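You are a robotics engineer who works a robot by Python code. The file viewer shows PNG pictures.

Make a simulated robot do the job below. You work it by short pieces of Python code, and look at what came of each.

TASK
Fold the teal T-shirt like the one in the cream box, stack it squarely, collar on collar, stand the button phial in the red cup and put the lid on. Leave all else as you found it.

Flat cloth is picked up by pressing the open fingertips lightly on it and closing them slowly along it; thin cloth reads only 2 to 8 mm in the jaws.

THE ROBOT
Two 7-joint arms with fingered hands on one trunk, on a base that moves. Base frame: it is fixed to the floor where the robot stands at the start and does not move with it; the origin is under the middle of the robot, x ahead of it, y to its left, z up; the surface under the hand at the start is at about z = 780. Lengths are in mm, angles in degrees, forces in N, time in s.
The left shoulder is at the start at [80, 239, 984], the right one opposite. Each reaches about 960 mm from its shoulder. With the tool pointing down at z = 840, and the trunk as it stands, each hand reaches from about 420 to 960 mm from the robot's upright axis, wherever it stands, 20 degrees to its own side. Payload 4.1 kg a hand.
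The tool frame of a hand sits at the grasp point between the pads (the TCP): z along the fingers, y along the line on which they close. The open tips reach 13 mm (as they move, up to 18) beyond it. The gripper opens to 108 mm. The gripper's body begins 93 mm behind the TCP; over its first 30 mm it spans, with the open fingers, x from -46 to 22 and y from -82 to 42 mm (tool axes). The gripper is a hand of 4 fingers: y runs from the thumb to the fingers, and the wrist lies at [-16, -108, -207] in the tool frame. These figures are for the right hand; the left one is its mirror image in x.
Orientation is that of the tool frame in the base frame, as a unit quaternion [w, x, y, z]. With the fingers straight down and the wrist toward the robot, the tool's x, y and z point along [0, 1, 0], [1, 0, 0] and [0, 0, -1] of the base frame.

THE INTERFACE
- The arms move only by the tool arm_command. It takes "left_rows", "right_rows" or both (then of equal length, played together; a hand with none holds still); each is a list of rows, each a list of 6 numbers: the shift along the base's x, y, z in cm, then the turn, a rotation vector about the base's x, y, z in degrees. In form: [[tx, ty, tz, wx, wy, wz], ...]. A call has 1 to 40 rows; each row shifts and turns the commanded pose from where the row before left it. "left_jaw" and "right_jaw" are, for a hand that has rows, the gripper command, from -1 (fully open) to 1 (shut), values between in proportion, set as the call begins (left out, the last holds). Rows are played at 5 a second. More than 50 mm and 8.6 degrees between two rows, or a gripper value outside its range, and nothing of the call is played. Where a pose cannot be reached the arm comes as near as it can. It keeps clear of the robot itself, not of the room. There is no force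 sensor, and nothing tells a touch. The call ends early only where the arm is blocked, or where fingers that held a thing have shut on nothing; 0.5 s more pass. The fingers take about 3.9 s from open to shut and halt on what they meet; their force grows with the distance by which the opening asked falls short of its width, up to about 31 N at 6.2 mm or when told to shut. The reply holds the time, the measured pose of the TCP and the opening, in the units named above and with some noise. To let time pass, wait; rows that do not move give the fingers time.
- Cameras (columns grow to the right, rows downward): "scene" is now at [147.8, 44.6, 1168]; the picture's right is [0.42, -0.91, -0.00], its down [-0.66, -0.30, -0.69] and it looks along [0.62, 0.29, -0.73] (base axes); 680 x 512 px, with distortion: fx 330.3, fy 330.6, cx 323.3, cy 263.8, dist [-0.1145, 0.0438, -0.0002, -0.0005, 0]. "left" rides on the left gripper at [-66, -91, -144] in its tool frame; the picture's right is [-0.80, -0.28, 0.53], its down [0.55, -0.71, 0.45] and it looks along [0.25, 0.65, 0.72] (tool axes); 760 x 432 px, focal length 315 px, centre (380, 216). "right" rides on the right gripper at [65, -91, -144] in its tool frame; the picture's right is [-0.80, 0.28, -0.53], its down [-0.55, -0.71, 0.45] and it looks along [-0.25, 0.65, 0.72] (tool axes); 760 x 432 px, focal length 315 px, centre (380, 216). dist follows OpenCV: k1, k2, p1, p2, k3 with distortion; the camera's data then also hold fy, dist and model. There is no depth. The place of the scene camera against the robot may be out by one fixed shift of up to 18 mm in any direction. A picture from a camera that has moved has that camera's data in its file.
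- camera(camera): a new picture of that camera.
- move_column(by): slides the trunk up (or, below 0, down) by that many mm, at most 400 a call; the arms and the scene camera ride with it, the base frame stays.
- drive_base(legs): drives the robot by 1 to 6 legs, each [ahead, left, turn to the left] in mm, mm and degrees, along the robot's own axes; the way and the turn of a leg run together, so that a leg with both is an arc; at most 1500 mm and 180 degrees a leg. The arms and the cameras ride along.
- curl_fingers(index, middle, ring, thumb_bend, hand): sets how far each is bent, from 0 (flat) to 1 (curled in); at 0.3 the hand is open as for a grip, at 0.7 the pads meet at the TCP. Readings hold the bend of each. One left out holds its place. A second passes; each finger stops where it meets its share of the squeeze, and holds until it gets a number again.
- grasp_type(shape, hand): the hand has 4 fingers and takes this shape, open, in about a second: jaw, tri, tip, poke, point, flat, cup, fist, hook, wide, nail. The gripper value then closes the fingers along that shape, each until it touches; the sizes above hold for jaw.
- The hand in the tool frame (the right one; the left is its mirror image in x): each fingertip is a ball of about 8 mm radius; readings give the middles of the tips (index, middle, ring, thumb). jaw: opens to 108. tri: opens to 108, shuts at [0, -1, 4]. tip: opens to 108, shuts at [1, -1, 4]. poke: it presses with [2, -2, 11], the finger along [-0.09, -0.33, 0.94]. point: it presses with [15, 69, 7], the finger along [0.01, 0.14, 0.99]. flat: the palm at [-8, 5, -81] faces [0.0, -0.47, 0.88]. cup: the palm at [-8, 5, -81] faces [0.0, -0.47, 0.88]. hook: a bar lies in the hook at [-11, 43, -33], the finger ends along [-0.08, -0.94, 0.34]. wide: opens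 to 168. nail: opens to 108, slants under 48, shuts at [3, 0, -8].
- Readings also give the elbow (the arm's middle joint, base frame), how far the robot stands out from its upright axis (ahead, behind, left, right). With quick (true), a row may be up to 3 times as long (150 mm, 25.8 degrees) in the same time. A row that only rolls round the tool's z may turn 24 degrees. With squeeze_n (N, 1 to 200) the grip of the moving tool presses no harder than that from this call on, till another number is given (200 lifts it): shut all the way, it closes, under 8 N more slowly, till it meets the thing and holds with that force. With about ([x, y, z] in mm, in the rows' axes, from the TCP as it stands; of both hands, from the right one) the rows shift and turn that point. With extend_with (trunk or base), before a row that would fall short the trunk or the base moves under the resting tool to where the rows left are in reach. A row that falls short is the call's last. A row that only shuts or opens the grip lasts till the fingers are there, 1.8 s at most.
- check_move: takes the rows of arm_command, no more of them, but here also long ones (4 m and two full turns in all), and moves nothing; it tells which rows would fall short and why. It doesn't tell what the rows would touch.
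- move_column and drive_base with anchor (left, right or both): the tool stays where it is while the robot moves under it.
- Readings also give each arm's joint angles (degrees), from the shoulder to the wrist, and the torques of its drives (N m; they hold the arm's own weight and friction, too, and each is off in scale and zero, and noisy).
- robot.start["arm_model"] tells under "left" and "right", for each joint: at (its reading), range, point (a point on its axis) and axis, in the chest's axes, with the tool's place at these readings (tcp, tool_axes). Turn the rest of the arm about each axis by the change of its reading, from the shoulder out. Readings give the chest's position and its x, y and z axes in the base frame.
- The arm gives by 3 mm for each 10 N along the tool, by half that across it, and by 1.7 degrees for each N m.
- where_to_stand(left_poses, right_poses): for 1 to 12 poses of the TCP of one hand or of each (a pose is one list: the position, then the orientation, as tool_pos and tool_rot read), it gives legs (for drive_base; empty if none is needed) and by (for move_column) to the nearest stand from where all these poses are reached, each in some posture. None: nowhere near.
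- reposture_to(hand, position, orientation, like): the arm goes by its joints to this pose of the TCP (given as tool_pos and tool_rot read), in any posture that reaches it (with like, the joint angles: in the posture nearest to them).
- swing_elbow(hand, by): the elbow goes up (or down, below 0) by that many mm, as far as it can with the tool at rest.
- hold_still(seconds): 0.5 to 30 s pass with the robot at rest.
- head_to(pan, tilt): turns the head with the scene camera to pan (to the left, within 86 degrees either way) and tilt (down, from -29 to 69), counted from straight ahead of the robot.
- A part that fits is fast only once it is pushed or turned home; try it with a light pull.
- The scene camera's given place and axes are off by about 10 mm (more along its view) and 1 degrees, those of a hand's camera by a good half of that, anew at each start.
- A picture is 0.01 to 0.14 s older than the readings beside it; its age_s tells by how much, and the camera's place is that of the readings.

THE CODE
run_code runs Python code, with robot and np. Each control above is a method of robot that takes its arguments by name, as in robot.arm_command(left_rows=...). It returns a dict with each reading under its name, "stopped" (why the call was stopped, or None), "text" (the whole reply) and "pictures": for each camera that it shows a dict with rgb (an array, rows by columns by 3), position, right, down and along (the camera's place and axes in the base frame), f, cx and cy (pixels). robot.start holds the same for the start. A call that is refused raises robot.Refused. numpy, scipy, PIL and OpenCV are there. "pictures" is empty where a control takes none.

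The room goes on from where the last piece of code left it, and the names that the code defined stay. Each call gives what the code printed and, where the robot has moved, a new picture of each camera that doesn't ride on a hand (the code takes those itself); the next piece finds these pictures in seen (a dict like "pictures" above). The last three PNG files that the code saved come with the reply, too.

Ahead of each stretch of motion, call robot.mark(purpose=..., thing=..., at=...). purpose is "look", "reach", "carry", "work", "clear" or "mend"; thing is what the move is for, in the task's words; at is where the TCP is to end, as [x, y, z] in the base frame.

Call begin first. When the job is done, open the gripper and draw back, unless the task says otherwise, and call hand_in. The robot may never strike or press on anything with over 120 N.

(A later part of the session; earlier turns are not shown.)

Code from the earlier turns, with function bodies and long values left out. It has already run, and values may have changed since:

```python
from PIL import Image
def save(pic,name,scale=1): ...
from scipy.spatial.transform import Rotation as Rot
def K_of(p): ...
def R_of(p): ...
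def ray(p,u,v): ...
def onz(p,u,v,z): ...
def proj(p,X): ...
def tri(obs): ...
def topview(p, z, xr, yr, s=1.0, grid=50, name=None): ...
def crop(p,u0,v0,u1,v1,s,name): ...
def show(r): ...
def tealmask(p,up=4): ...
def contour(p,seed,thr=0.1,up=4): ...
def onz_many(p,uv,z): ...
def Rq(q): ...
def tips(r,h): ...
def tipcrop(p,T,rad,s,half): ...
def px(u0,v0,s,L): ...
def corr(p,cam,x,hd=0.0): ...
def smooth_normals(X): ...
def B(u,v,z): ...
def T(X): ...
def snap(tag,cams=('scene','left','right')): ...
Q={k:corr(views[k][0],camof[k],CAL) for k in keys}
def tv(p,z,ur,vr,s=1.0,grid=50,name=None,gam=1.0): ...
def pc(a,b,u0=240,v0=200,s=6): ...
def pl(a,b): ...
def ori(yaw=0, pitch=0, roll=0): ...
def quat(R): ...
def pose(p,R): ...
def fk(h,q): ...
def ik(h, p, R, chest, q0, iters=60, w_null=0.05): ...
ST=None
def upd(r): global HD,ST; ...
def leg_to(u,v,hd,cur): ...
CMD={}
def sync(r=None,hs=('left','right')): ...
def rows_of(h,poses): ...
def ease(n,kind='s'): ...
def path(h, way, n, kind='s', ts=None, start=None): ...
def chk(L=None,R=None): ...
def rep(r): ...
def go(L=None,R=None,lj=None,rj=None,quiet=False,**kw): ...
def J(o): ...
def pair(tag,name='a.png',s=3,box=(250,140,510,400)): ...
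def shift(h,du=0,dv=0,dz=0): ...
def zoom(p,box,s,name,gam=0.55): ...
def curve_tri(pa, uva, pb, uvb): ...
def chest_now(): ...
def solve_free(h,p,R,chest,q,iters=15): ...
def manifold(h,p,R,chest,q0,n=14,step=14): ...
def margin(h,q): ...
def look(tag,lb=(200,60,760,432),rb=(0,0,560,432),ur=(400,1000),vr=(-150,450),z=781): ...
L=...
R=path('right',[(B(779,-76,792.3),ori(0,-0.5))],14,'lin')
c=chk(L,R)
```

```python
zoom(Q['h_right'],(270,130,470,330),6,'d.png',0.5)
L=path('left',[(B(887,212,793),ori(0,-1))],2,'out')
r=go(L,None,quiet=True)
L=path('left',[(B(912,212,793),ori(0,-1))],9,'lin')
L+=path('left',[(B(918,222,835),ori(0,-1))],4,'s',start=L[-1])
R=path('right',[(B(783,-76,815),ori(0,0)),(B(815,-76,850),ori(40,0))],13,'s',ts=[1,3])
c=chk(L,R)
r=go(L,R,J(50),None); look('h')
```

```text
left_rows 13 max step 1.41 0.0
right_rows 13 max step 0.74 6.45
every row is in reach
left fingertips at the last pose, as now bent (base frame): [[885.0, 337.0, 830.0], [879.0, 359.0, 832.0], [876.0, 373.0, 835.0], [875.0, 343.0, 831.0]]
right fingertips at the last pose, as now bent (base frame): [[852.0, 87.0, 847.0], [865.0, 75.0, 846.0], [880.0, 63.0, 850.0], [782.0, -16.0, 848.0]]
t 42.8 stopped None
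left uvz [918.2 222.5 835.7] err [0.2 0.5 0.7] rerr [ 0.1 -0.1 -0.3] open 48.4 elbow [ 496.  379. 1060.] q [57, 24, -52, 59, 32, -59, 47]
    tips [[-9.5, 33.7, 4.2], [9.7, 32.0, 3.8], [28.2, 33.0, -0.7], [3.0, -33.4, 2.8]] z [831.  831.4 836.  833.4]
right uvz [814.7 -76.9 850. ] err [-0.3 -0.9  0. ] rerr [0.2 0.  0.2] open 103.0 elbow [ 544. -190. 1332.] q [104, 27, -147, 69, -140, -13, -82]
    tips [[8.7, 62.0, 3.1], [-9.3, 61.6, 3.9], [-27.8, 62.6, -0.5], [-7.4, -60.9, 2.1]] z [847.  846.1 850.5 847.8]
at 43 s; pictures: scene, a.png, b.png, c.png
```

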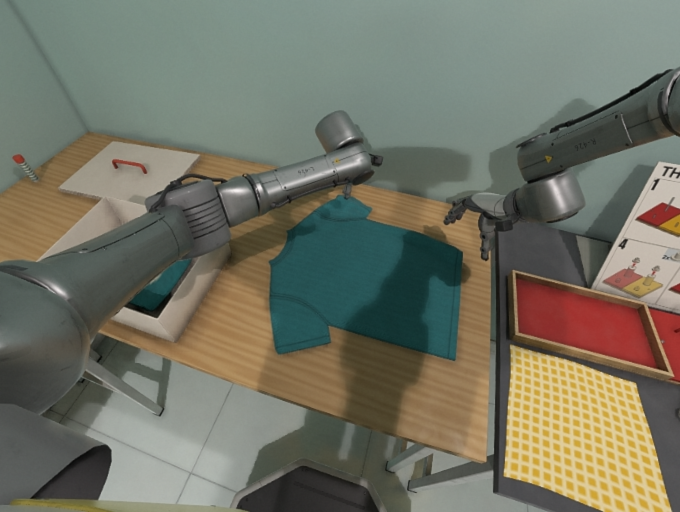

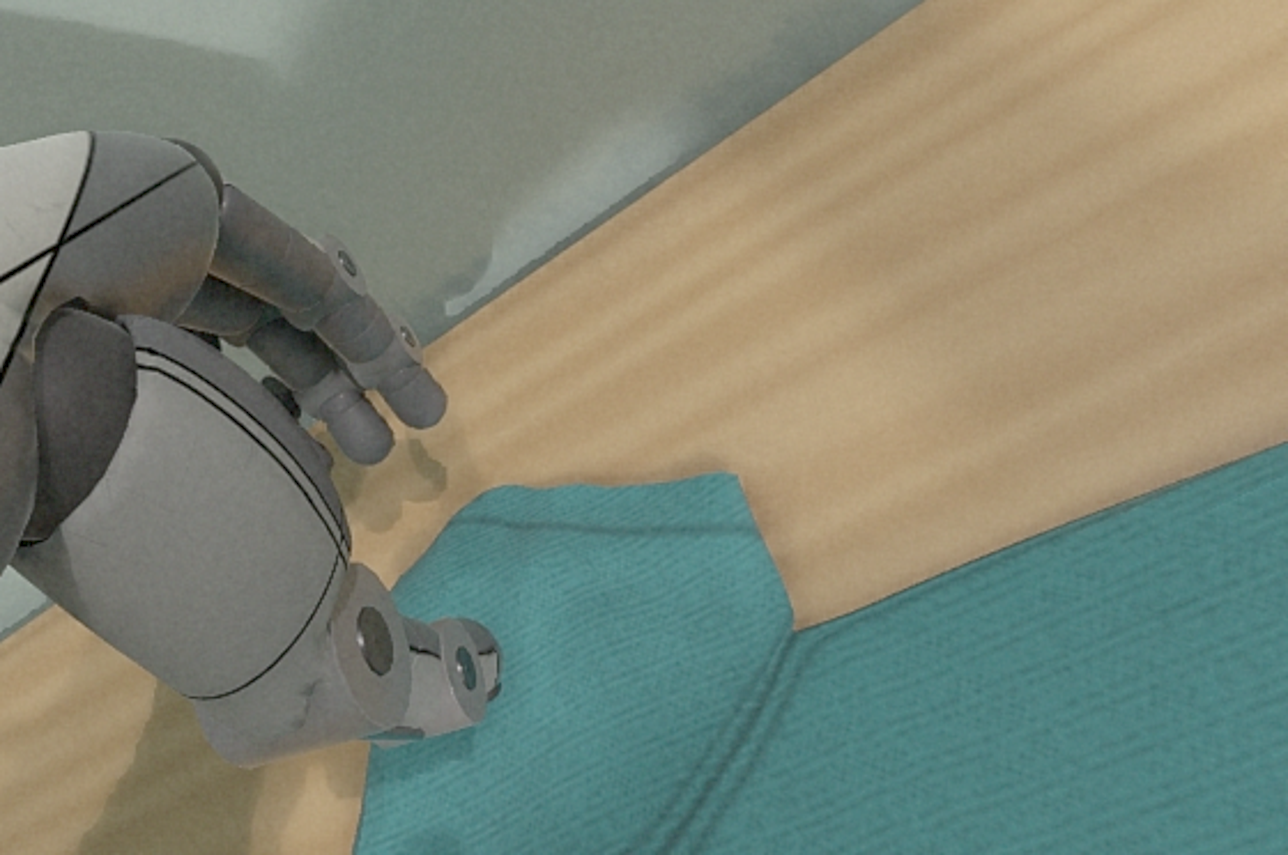

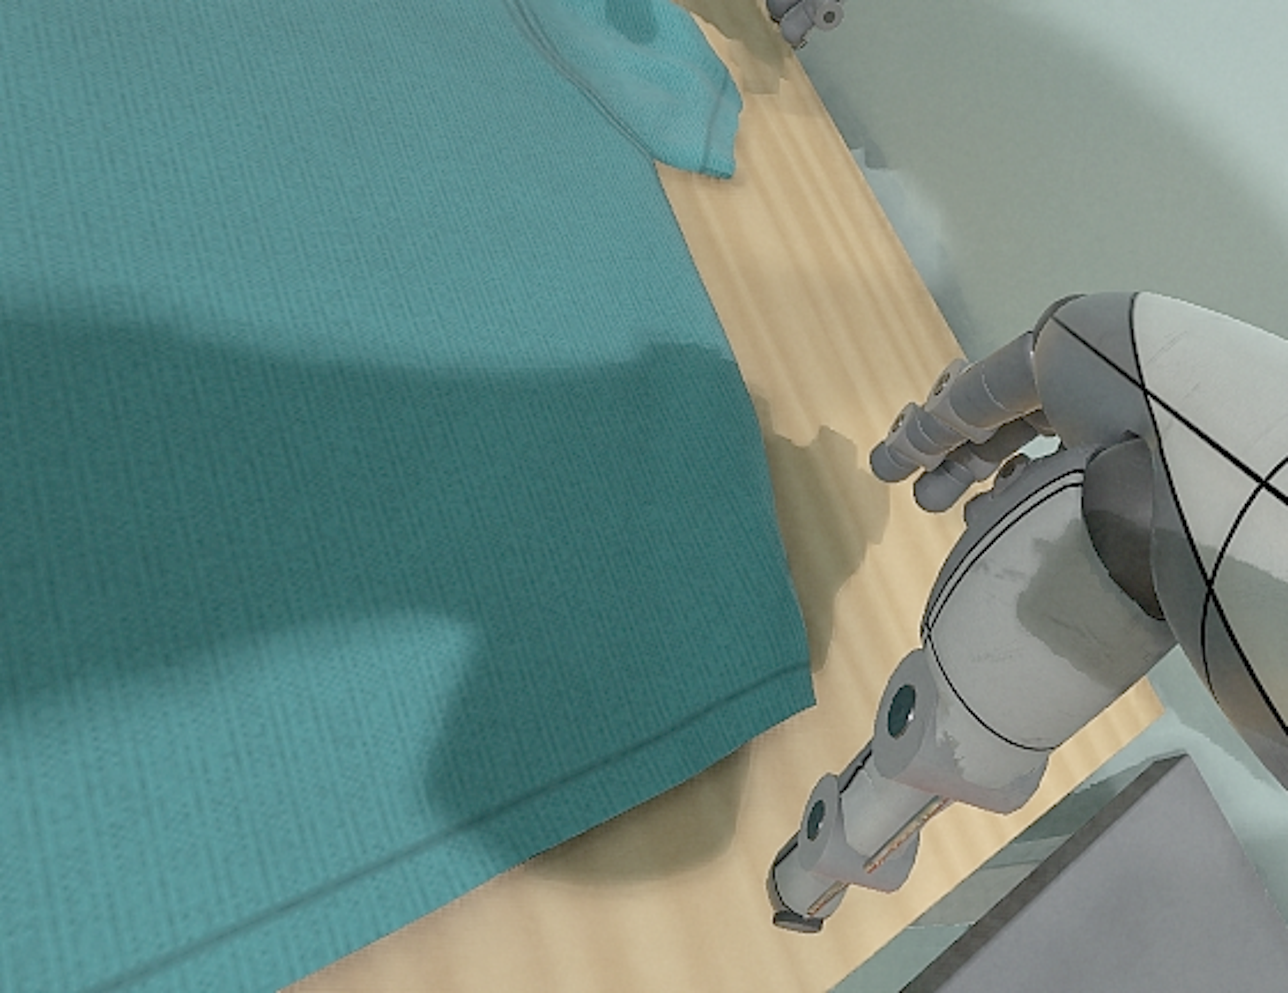

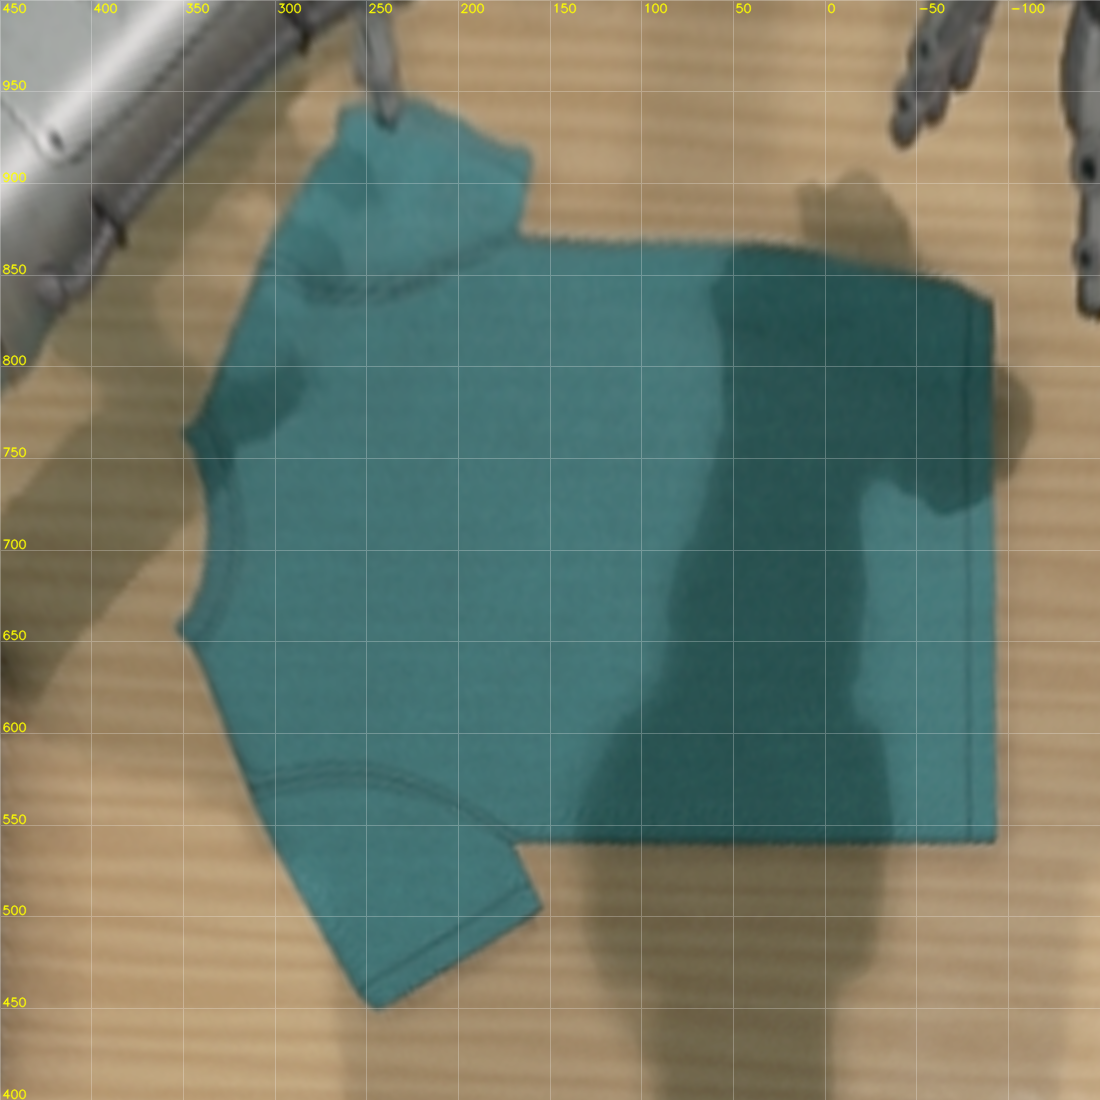

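```python
def flip(q):
    q=np.array(q,float).copy(); q[4]+=180; q[5]*=-1; q[6]+=180; return q
def wrap(q): return (np.array(q)+180)%360-180
def allsol(h,p,R,chest,n=16,step=15):
    q0=[45,35,-55,90,20,-60,50]
    q,e,_=ik(h,p,R,chest,q0,40)
    out=[]
    for qq,pts in manifold(h,p,R,chest,q,n,step):
        if np.linalg.norm(pts[5]-(np.array(p)+R@np.array([16 if h=='left' else -16,-108,-207])))>8: continue
        a=wrap(qq); b=wrap(flip(qq))
        if a[5]>0: a,b=b,a
        out.append((a,b,pts))
    return out
ch=chest_now()
def showsol(h,p,R,ch,every=2):
    for a,b,pts in allsol(h,p,R,ch)[::every]:
        if max(margin(h,a),margin(h,b))>0: print('  ',T(pts[3]).round(),np.round(a).astype(int),round(margin(h,a)),'|',np.round(b[4:]).astype(int),round(margin(h,b)))
print(np.round(fk('right',flip(ST['right_joint angles']))[0]-fk('right',ST['right_joint angles'])[0]))
for name,p,R_ in [('near pick',B(546,-65,793),ori(90)),('near drag',B(495,-65,800),ori(90)),('near rel',B(630,-65,812),ori(90,0,35)),('far pick',B(812,-65,793),ori(90)),('far rel',B(680,-65,812),ori(90,0,-35))]:
    print(name); showsol('right',p,R_,ch)
for name,p,R_ in [('near pick',B(476,238,793),ori(-14)),('near drag',B(425,238,800),ori(-14)),('near rel',B(700,238,812),ori(0,-45))]:
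    print(name); showsol('left',p,R_,ch)
```

```text
[67. 80. 79.]
near pick
   [ 253. -237.  867.] [  10   11  -12  119   51 -105  -52] 10 | [-129  105  128] 10
   [ 274. -333.  904.] [ 14  28 -25 120  61 -89 -42] 24 | [-119   89  138] 24
   [ 310. -404.  968.] [ 21  42 -40 121  68 -72 -34] 23 | [-112   72  146] 23
   [ 353. -443. 1042.] [ 33  53 -57 122  72 -55 -28] 22 | [-108   55  152] 20
   [ 396. -452. 1113.] [ 47  59 -77 122  73 -40 -22] 22 | [-107   40  158] 14
   [ 434. -439. 1176.] [ 62  60 -97 122  71 -26 -15] 22 | [-109   26  165] 7
   [ 465. -414. 1225.] [  75   58 -115  121   63  -13   -4] 23 | [-117   13  176] -4
   [ 479. -397. 1246.] [  80   56 -126  119   46   -5   14] 21 | [-134    5 -166] 6
   [ 483. -392. 1249.] [  81   55 -130  116   25   -1   35] 17 | [-155    1 -145] 9
   [ 483. -392. 1246.] [  81   55 -130  112 -176   -3 -125] -12 | [ 4  3 55] 17
   [ 479. -397. 1237.] [  79   55 -127  107  163   -7 -105] 1 | [-17   7  75] 20
   [ 471. -407. 1221.] [  75   56 -120  104  143  -12  -85] 21 | [-37  12  95] 27
   [ 454. -422. 1194.] [  68   58 -108  101  124  -20  -69] 39 | [-56  20 111] 39
near drag
   [ 211. -249.  860.] [   4   13  -15  128   51 -106  -48] 9 | [-129  106  132] 9
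   [ 236. -349.  901.] [  8  30 -26 129  60 -89 -38] 15 | [-120   89  142] 15
   [ 277. -422.  967.] [ 16  45 -41 130  64 -72 -30] 14 | [-116   72  150] 14
   [ 325. -460. 1041.] [ 28  56 -58 130  65 -55 -22] 14 | [-115   55  158] 14
   [ 369. -469. 1109.] [ 43  62 -77 131  63 -41 -15] 13 | [-117   41  165] 7
   [ 408. -460. 1165.] [ 57  63 -97 130  57 -28  -5] 14 | [-123   28  175] -3
   [ 438. -441. 1207.] [  69   62 -113  129   45  -18    9] 15 | [-135   18 -171] 1
   [ 456. -424. 1231.] [  75   60 -124  126   27  -11   28] 18 | [-153   11 -152] 11
   [ 465. -414. 1241.] [  78   58 -129  122    7   -5   48] 18 | [-173    5 -132] -9
   [ 470. -409. 1243.] [  79   58 -130  118  -13   -1   69] 17 | [ 167    1 -111] -3
   [ 470. -409. 1240.] [  79   58 -128  114  146   -3  -90] 18 | [-34   3  90] 19
   [ 463. -416. 1230.] [  76   58 -122  111  126   -8  -70] 25 | [-54   8 110] 25
   [ 445. -434. 1202.] [  68   61 -109  109  109  -17  -55] 35 | [-71  17 125] 35
near rel
   [ 551. -225. 1231.] [  87   28 -130   59 -176  -66  -81] -12 | [ 4 66 99] 17
   [ 540. -270. 1210.] [  81   35 -113   64  165  -65  -70] -1 | [-15  65 110] 34
   [ 522. -307. 1175.] [ 73  39 -95  68 146 -67 -59] 18 | [-34  67 121] 48
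   [ 498. -329. 1126.] [ 63  40 -76  71 129 -74 -50] 35 | [-51  74 130] 41
   [ 472. -330. 1069.] [ 52  37 -56  73 113 -83 -43] 32 | [-67  83 137] 32
   [ 447. -305. 1014.] [ 44  29 -37  74  98 -96 -39] 19 | [-82  96 141] 19
   [ 428. -256.  971.] [  39   19  -19   73   82 -109  -39] 6 | [-98 109 141] 6
far pick
   [ 551. -159. 1189.] [  85   16 -146   29 -156  -60 -104] 1 | [24 60 76] 1
   [ 551. -185. 1193.] [  84   21 -128   34 -178  -55  -99] -14 | [ 2 55 81] 19
   [ 548. -216. 1188.] [  80   26 -110   40  161  -53  -91] 3 | [-19  53  89] 37
   [ 539. -245. 1168.] [ 75  29 -93  46 140 -53 -82] 24 | [-40  53  98] 44
   [ 526. -264. 1135.] [ 68  31 -75  50 120 -58 -74] 44 | [-60  58 106] 48
   [ 510. -265. 1093.] [ 61  28 -56  52 100 -66 -69] 49 | [-80  66 111] 49
   [ 496. -244. 1055.] [ 55  22 -36  51  82 -76 -69] 39 | [-98  76 111] 39
   [ 488. -206. 1031.] [ 52  15 -17  50  64 -85 -73] 30 | [-116   85  107] 30
   [ 487. -163. 1027.] [ 53   6   3  46  45 -91 -79] 24 | [-135   91  101] 24
   [ 493. -126. 1040.] [ 56   0  23  42  26 -94 -87] 21 | [-154   94   93] 10
   [ 503. -102. 1065.] [ 62  -4  43  37   7 -94 -95] 19 | [-173   94   85] -9
   [ 515.  -91. 1092.] [  68   -5   64   32  -11  -91 -101] 18 | [169  91  79] -5
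   [ 525.  -92. 1117.] [  73   -4   85   28  -30  -87 -105] 19 | [150  87  75] 14
   [ 533.  -99. 1135.] [  78   -2  107   25  -50  -82 -108] 21 | [130  82  72] 21
far rel
   [268. -77. 877.] [ 14 -14   8 111  25 -93 -98] 9 | [-155   93   82] 9
   [ 258. -176.  862.] [ 11   2  -6 113  34 -84 -83] 25 | [-146   84   97] 18
   [ 268. -278.  881.] [ 12  18 -20 114  41 -71 -68] 30 | [-139   71  112] 25
   [ 296. -361.  929.] [ 18  34 -34 115  43 -57 -54] 29 | [-137   57  126] 27
   [ 332. -414.  992.] [ 26  46 -51 115  41 -43 -39] 29 | [-139   43  141] 25
   [ 368. -438. 1051.] [ 36  53 -67 114  33 -32 -22] 30 | [-147   32  158] 14
   [ 397. -443. 1098.] [ 46  57 -82 112  21 -24  -4] 32 | [-159   24  176] -4
   [ 420. -439. 1133.] [ 54  58 -94 109   6 -18  16] 35 | [-174   18 -164] -10
   [ 437. -431. 1159.] [  61   58 -102  106  -11  -14   38] 38 | [ 169   14 -142] -5
   [ 452. -421. 1180.] [  66   57 -109  102  -29  -11   60] 38 | [ 151   11 -120] 13
   [ 467. -409. 1201.] [  71   56 -114   99  -48  -10   82] 33 | [132  10 -98] 32
   [ 486. -386. 1230.] [  78   53 -121   97  -64  -13  104] 26 | [116  13 -76] 26
   [ 515. -338. 1273.] [  88   47 -136   96  -71  -21  122] 11 | [109  21 -58] 11
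near pick
   [ 75. 192. 873.] [-18 -16 -14 135  -9 -85 -18] 7 | [171  85 162] -7
   [ 71. 309. 856.] [-16   3 -24 136  -6 -84   3] 8 | [ 174   84 -177] -10
   [ 98. 423. 870.] [-11  20 -35 137  -4 -82  24] 7 | [ 176   82 -156] -12
   [151. 517. 911.] [ -3  37 -47 137  -3 -79  44] 7 | [ 177   79 -136] -13
   [219. 577. 968.] [  8  49 -62 138  -4 -76  63] 6 | [ 176   76 -117] -12
   [ 287.  604. 1028.] [ 23  57 -79 138  -5 -74  80] 6 | [ 175   74 -100] -11
   [ 350.  605. 1085.] [ 39  61 -99 138  -8 -72  96] 6 | [172  72 -84] -8
   [ 410.  584. 1139.] [  56   60 -118  137  -10  -71  111] 7 | [170  71 -69] -6
   [ 468.  540. 1192.] [  71   54 -136  136  -13  -71  127] 8 | [167  71 -53] -3
near drag
   [ 28. 161. 897.] [-28 -20 -17 142 -10 -84 -24] 2 | [170  84 156] -6
   [ 15. 279. 873.] [-25  -1 -26 142  -9 -83  -3] 2 | [171  83 177] -7
   [ 37. 398. 876.] [-20  17 -35 142  -9 -81  19] 2 | [ 171   81 -161] -7
   [ 89. 499. 905.] [-12  34 -47 143  -9 -80  39] 1 | [ 171   80 -141] -7
   [161. 570. 952.] [ -1  47 -61 143 -11 -79  59] 1 | [ 169   79 -121] -5
   [ 237.  605. 1005.] [ 13  56 -78 143 -13 -78  76] 1 | [ 167   78 -104] -3
   [ 309.  612. 1056.] [ 30  60 -97 143 -15 -78  92] 1 | [165  78 -88] -1
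   [ 377.  597. 1105.] [  47   60 -116  143  -16  -79  107] 1 | [164  79 -73] 0
   [ 443.  558. 1153.] [  63   55 -135  142  -18  -80  123] 2 | [162  80 -57] 2
near rel
   [ 554.  306. 1294.] [  99   23 -141   72  146  -42   31] 6 | [ -34   42 -149] 6
   [ 551.  360. 1277.] [  93   31 -127   76  126  -48   42] 20 | [ -54   48 -138] 20
   [ 540.  410. 1237.] [  84   37 -110   78  108  -58   50] 37 | [ -72   58 -130] 37
   [ 522.  443. 1181.] [ 73  39 -91  79  93 -70  53] 45 | [ -87   70 -127] 45
   [ 501.  452. 1117.] [ 62  37 -71  79  79 -83  52] 32 | [-101   83 -128] 32
   [ 478.  434. 1054.] [ 52  31 -52  77  65 -96  47] 19 | [-115   96 -133] 19
   [ 457.  391. 1003.] [  45   22  -35   75   48 -107   40] 8 | [-132  107 -140] 8
   [444. 334. 975.] [  42   11  -19   71   30 -113   29] 2 | [-150  113 -151] 2
   [439. 224. 980.] [  45   -8   13   63   -9 -113    5] 2 | [ 171  113 -175] -7
   [ 444.  181. 1004.] [  51  -15   32   59  -28 -108   -4] 7 | [152 108 176] -4
   [ 453.  148. 1036.] [  58  -20   52   57  -45 -101  -11] 3 | [135 101 169] 3
   [ 465.  126. 1073.] [ 67 -22  74  55 -61 -94 -16] 1 | [119  94 164] 1
at 43 s; pictures: none, as the robot has not moved
```

```python
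def fkb(h,q,ch=None):
    ch=ch or chest_now(); Rc=Rot.from_euler('z',ch[1],degrees=True).as_matrix()
    t,R_,pts,axs=fk(h,q); return Rc@t+ch[0],Rc@R_,pts@Rc.T+ch[0]
def simjoint(h,qa,qb,n=10):
    for s in np.linspace(0,1,n+1):
        t,R_,pts=fkb(h,np.array(qa)*(1-s)+np.array(qb)*s); print(round(s,2),T(t),'z-axis',np.round(T(R_[:,2]),2).tolist(),'wrist',T(pts[5]).round(),'elbow',T(pts[3]).round())
tgt=(B(560,-65,880),ori(90))
for q0 in ([33,53,-57,122,72,-55,-28],[55,59,-87,115,70,-30,-20]):
    qb,_,_=solve_free('right',*tgt,ch,q0,40); print(qb)
    simjoint('right',ST['right_joint angles'],qb)
```

```text
[ 39.5  57.  -52.3 127.1  79.5 -60.2 -23. ]
0.0 [814.6 -77.9 856.5] z-axis [0.01, 0.0, -1.0] wrist [ 741. -161. 1063.] elbow [ 547. -191. 1333.]
0.1 [731.   36.8 842.5] z-axis [-0.25, 0.5, -0.83] wrist [ 686. -119. 1011.] elbow [ 550. -219. 1298.]
0.2 [696.2 125.8 890. ] z-axis [-0.24, 0.88, -0.41] wrist [641. -76. 994.] elbow [ 548. -246. 1264.]
0.3 [710.5 164.5 958.4] z-axis [0.01, 1.0, 0.05] wrist [ 613.  -44. 1003.] elbow [ 540. -274. 1231.]
0.4 [ 753.8  149.7 1009.1] z-axis [0.41, 0.85, 0.34] wrist [ 602.  -28. 1026.] elbow [ 528. -302. 1200.]
0.5 [ 797.2   97.2 1020.8] z-axis [0.77, 0.53, 0.35] wrist [ 604.  -31. 1050.] elbow [ 512. -329. 1172.]
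0.6 [815.6  32.3 993.9] z-axis [0.98, 0.18, 0.11] wrist [ 610.  -50. 1070.] elbow [ 491. -356. 1147.]
0.7 [796.7 -22.7 945.6] z-axis [0.96, -0.08, -0.27] wrist [ 615.  -80. 1081.] elbow [ 467. -382. 1126.]
0.8 [741.1 -55.5 899. ] z-axis [0.74, -0.17, -0.65] wrist [ 612. -114. 1085.] elbow [ 439. -407. 1109.]
0.9 [658.2 -66.5 873.8] z-axis [0.39, -0.12, -0.91] wrist [ 599. -146. 1086.] elbow [ 409. -431. 1096.]
1.0 [560. -65. 880.] z-axis [0.0, 0.0, -1.0] wrist [ 576. -173. 1087.] elbow [ 377. -453. 1087.]
[ 64.1  65.3 -84.8 127.8  83.1 -36.6 -18.8]
0.0 [814.6 -77.9 856.5] z-axis [0.01, 0.0, -1.0] wrist [ 741. -161. 1063.] elbow [ 547. -191. 1333.]
0.1 [752.1   2.4 849.8] z-axis [-0.2, 0.45, -0.87] wrist [ 694. -137. 1028.] elbow [ 547. -220. 1315.]
0.2 [726.3  67.8 882.5] z-axis [-0.18, 0.81, -0.56] wrist [ 657. -110. 1018.] elbow [ 544. -250. 1297.]
0.3 [734.5 100.7 930. ] z-axis [0.04, 0.98, -0.2] wrist [ 633.  -87. 1026.] elbow [ 538. -278. 1280.]
0.4 [762.4  96.4 968.2] z-axis [0.38, 0.92, 0.06] wrist [ 622.  -75. 1044.] elbow [ 529. -307. 1265.]
0.5 [790.4  62.9 981.9] z-axis [0.71, 0.69, 0.12] wrist [ 620.  -76. 1064.] elbow [ 517. -335. 1250.]
0.6 [800.3  15.8 968.4] z-axis [0.92, 0.38, -0.03] wrist [ 623.  -88. 1080.] elbow [ 503. -361. 1237.]
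0.7 [781.2 -28.4 936.3] z-axis [0.94, 0.11, -0.32] wrist [ 623. -108. 1089.] elbow [ 486. -387. 1226.]
0.8 [730.5 -58.  900.8] z-axis [0.75, -0.05, -0.65] wrist [ 617. -132. 1092.] elbow [ 466. -412. 1218.]
0.9 [653.5 -69.1 878.1] z-axis [0.42, -0.08, -0.91] wrist [ 602. -155. 1090.] elbow [ 445. -435. 1212.]
1.0 [560. -65. 880.] z-axis [0.0, -0.0, -1.0] wrist [ 576. -173. 1087.] elbow [ 422. -456. 1209.]
at 43 s; pictures: none, as the robot has not moved
```

```python
robot.mark(purpose="reach",thing="teal T-shirt, near sleeve tip",at=B(476,238,793).tolist())
L=path('left',[(B(700,235,870),ori(-7,-1)),(B(477,238,825),ori(-14,-1.2))],16,'s')
c=chk(L,None)
r=go(L,None,J(27),None)
robot.mark(purpose="reach",thing="teal T-shirt, near hem corner",at=B(547,-66,793).tolist())
tp,tR=B(550,-66,865),ori(90,-1.2)
qb,_,_=solve_free('right',tp,tR,chest_now(),[45,58,-62,125,80,-52,-21],40)
r=upd(robot.reposture_to(hand='right',position=tp.tolist(),orientation=[float(a) for a in quat(tR)],like=[float(a) for a in qb]))
CMD['right']=(tp,tR); rep(r)
look('i')
```

```text
left_rows 16 max step 3.84 1.23
every row is in reach
left fingertips at the last pose, as now bent (base frame): [[472.0, 289.0, 821.0], [473.0, 308.0, 821.0], [476.0, 326.0, 825.0], [408.0, 308.0, 823.0]]
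t 47.0 stopped None
left uvz [477.1 239.1 824.8] err [ 0.1  1.1 -0.2] rerr [-0.   0.3  0.2] open 25.7 elbow [231. 577. 969.] q [11, 49, -59, 143, 2, -83, 62]
    tips [[-8.1, 21.4, 4.3], [10.2, 21.5, 4.5], [27.5, 22.2, 0.0], [0.6, -20.7, 2.2]] z [820.  819.7 824.2 823.1]
right uvz [814.7 -75.6 850. ] err [-0.3  0.4  0. ] rerr [0.2 0.  0.1] open 103.0 elbow [ 544. -188. 1330.] q [103, 27, -147, 68, -140, -13, -82]
    tips [[8.7, 62.0, 3.1], [-9.3, 61.6, 3.9], [-27.8, 62.6, -0.5], [-7.4, -60.9, 2.1]] z [847.  846.1 850.5 847.8]
t 51.7 stopped None
left uvz [477.2 238.4 825. ] err [0.2 0.4 0. ] rerr [-0.   0.3  0.2] open 25.7 elbow [231. 577. 970.] q [11, 49, -59, 143, 2, -83, 62]
    tips [[-8.1, 21.4, 4.3], [10.2, 21.5, 4.5], [27.5, 22.2, 0.0], [0.6, -20.7, 2.2]] z [820.2 819.9 824.4 823.3]
right uvz [550.1 -65.8 865.4] err [0.1 0.2 0.4] rerr [-0.   0.3 -0.1] open 103.0 elbow [ 383. -460. 1116.] q [45, 60, -62, 128, 78, -54, -20]
    tips [[8.7, 62.0, 3.1], [-9.3, 61.6, 3.9], [-27.8, 62.6, -0.5], [-7.4, -60.9, 2.1]] z [861.  860.1 864.4 864.6]
at 52 s; pictures: scene, a.png, b.png, c.png
```

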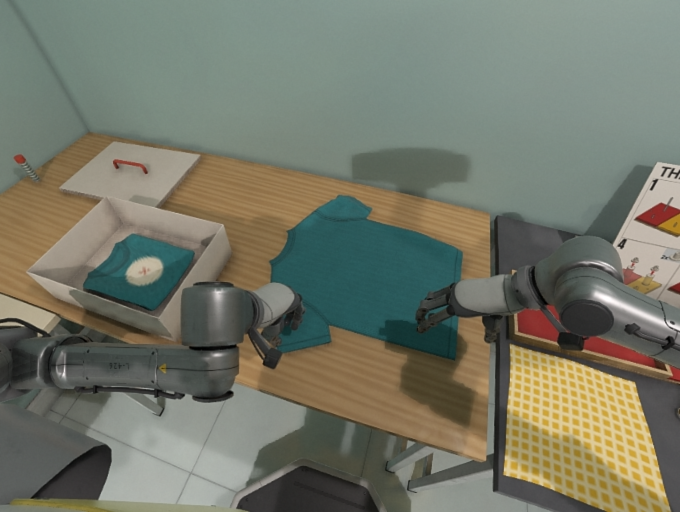

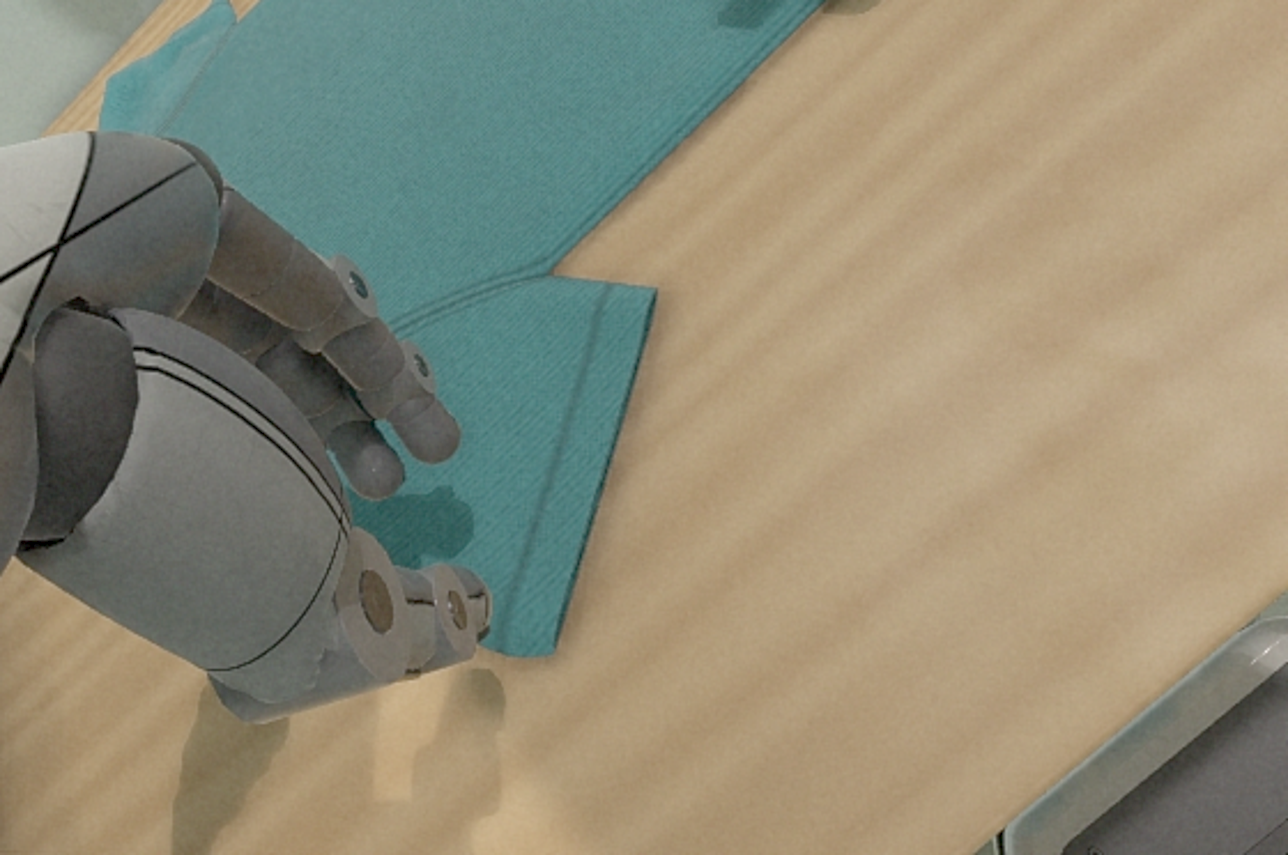

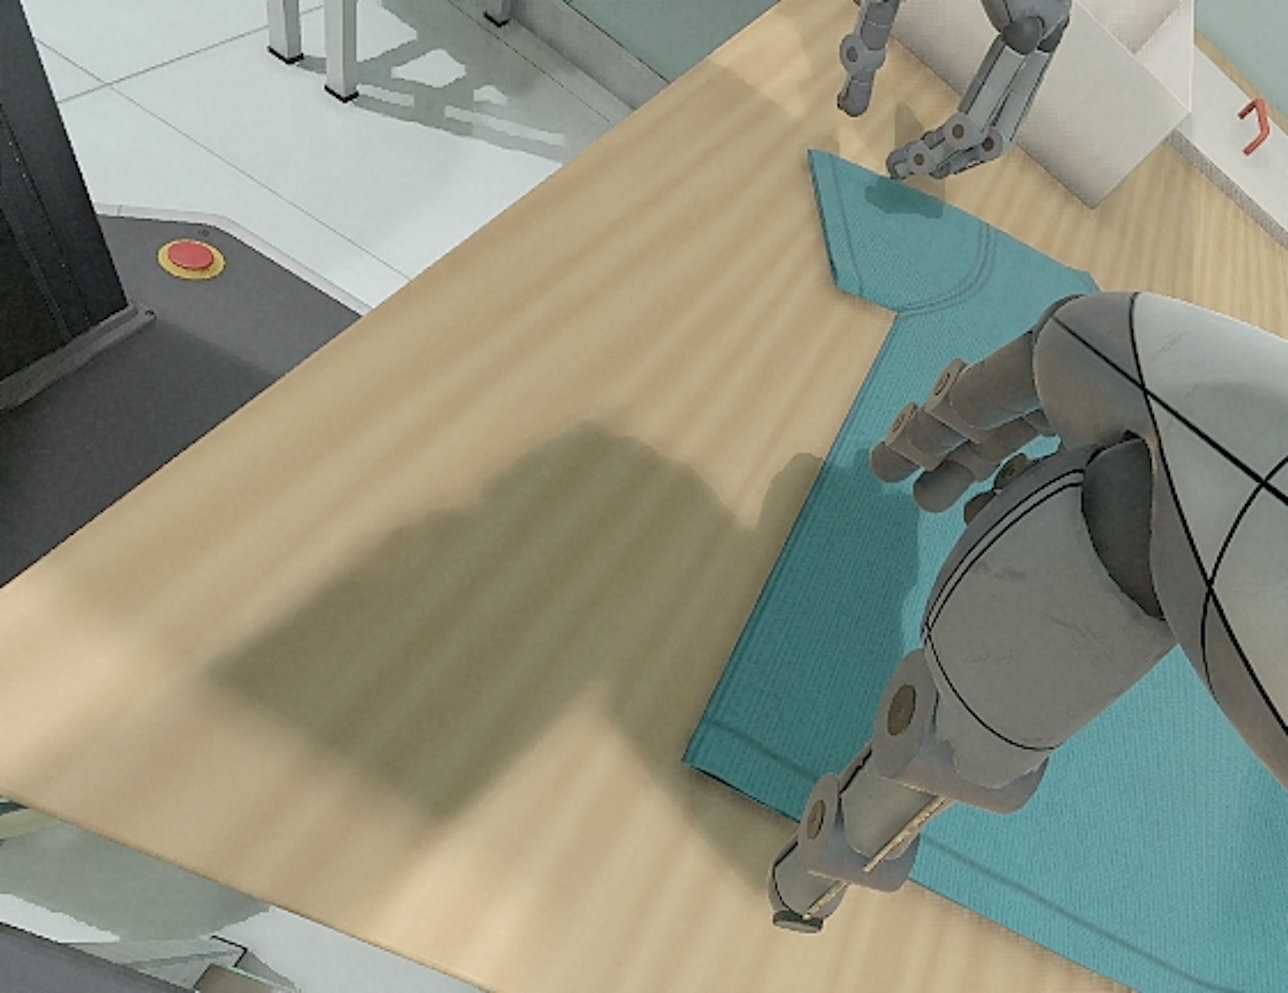

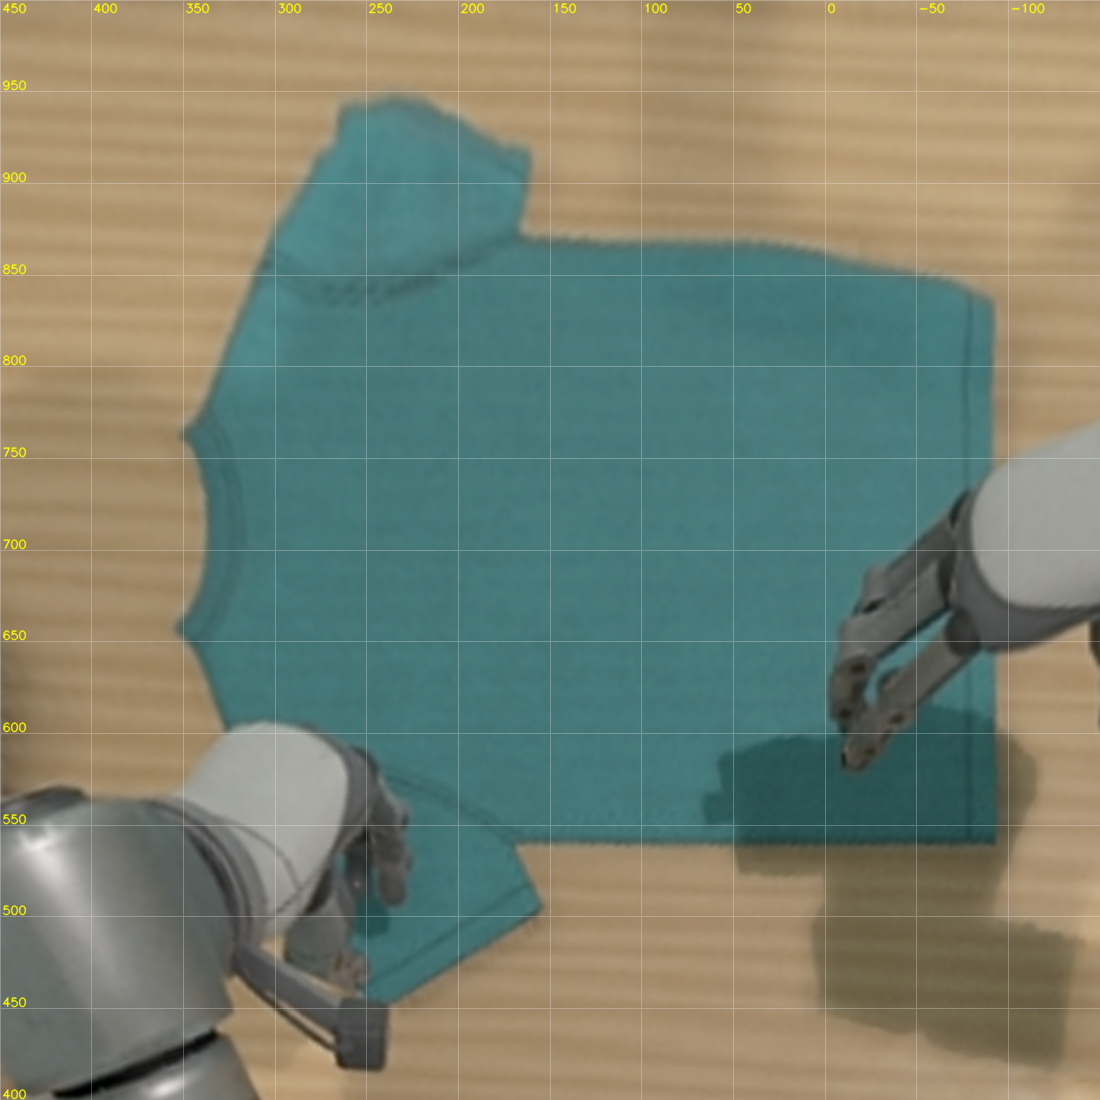

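```python
a=tv(Q['i_left'],782,(420,580),(130,290),4.4,grid=20,gam=0.7); b=tv(Q['i_right'],782,(480,640),(-130,30),4.4,grid=20,gam=0.7)
Image.fromarray(np.hstack([a,b])).save('a.png')
zoom(Q['i_right'],(300,0,520,150),6,'b.png',0.7)
print(T(tips(ST,'left')),T(tips(ST,'right')))
```

```text
[[496.  225.4 820.2]
 [500.4 243.1 819.9]
 [505.4 259.7 824.4]
 [457.2 243.9 823.3]] [[ 541.4   -3.9  861. ]
 [ 559.4   -4.4  860.1]
 [ 577.9   -3.3  864.4]
 [ 557.4 -126.8  864.6]]
at 52 s; pictures: a.png, b.png
```

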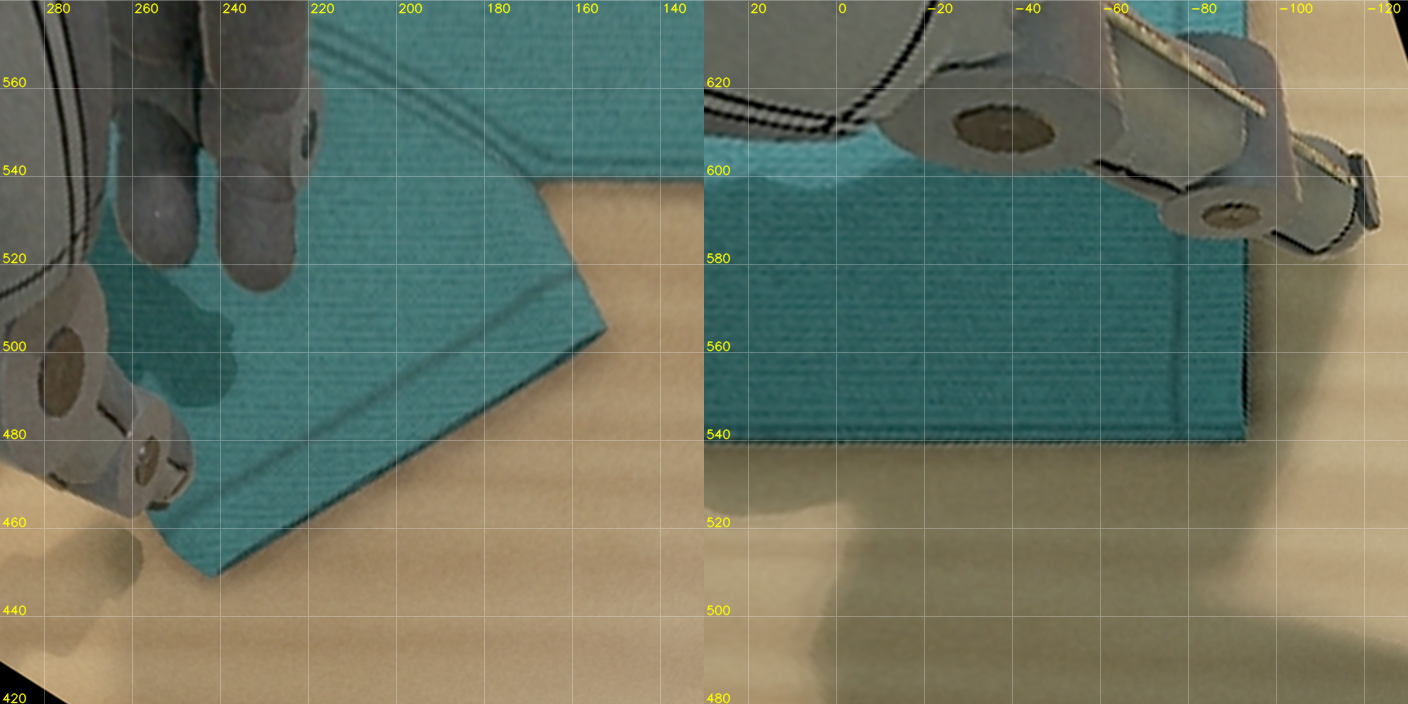

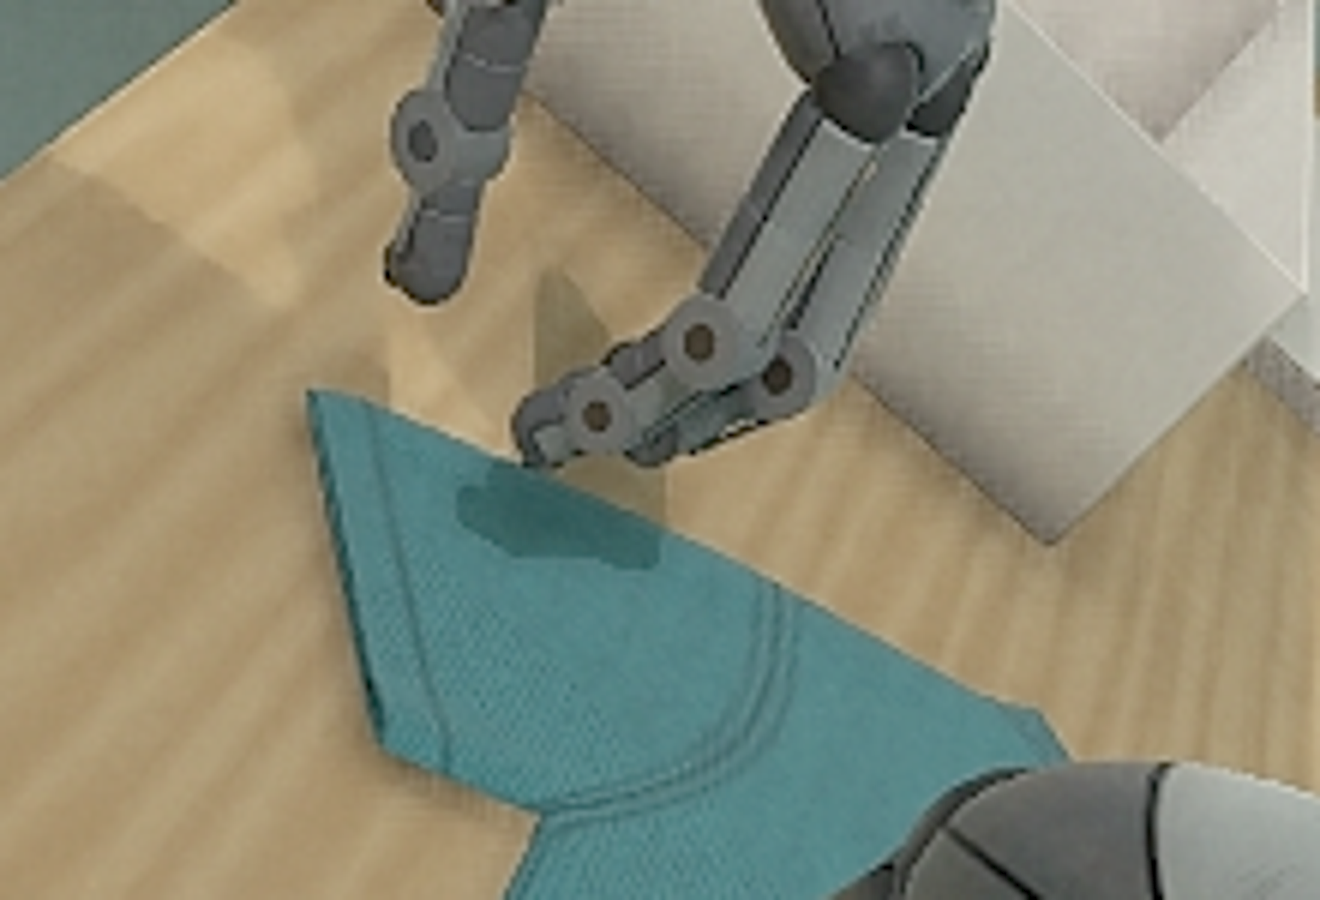

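```python
L=path('left',[(B(476,237.5,805),ori(-14,-1.5)),(B(475.5,237,791.8),ori(-14,-1.5))],15,'lin',ts=[12,15])
R=path('right',[(B(549,-63,808),ori(90,-1.5)),(B(549,-63,791.8),ori(90,-1.5))],15,'lin',ts=[12,15])
r=go(L,R,None,J(33))
snap('j0',('left','right'));pair('j0','b.png')
robot.mark(purpose="work",thing="teal T-shirt: pinch the near corners",at=B(476,237,793).tolist())
L=[CMD['left']]*8; R=path('right',[shift('right',dv=8)],6,'lin'); R+=[R[-1]]*2
r=go(L,R,1,1)
snap('j',('left','right'));pair('j')
```

```text
t 55.1 stopped None
left uvz [476.  237.  794.3] err [0.5 0.  2.5] rerr [-0.1 -0.3  0.2] open 25.7 elbow [220. 574. 964.] q [9, 48, -61, 138, -2, -78, 62]
    tips [[-8.1, 21.4, 4.3], [10.2, 21.5, 4.5], [27.5, 22.2, 0.0], [0.6, -20.7, 2.2]] z [789.6 789.4 793.8 792.5]
right uvz [548.8 -62.1 794. ] err [-0.2  0.9  2.2] rerr [0.4 0.1 0.1] open 33.5 elbow [ 374. -444. 1075.] q [40, 56, -66, 122, 72, -50, -25]
    tips [[8.4, 23.7, 3.8], [-9.6, 23.8, 3.7], [-27.6, 23.4, 0.1], [-1.9, -24.7, 3.0]] z [789.7 789.8 793.4 791.5]
t 57.2 stopped None
left uvz [475.7 237.5 793.6] err [0.2 0.5 1.8] rerr [-0.3 -0.2  0.2] open 0.0 elbow [220. 574. 964.] q [9, 48, -61, 138, -2, -78, 62]
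    tips [[-11.0, 2.8, 4.7], [10.8, -8.7, -2.7], [27.2, -0.3, 0.7], [-3.2, 2.3, 2.4]] z [788.9 796.5 792.8 791.2]
right uvz [548.6 -53.9 794.9] err [-0.4  1.1  3.1] rerr [-0.1 -0.1  0.1] open 0.0 elbow [ 378. -440. 1071.] q [40, 55, -66, 122, 70, -51, -23]
    tips [[8.5, 0.2, 3.0], [-8.6, 3.7, 5.1], [-26.8, -0.4, 0.5], [0.2, -11.3, 4.6]] z [791.9 789.7 794.5 790.6]
at 57 s; pictures: scene, b.png, a.png
```

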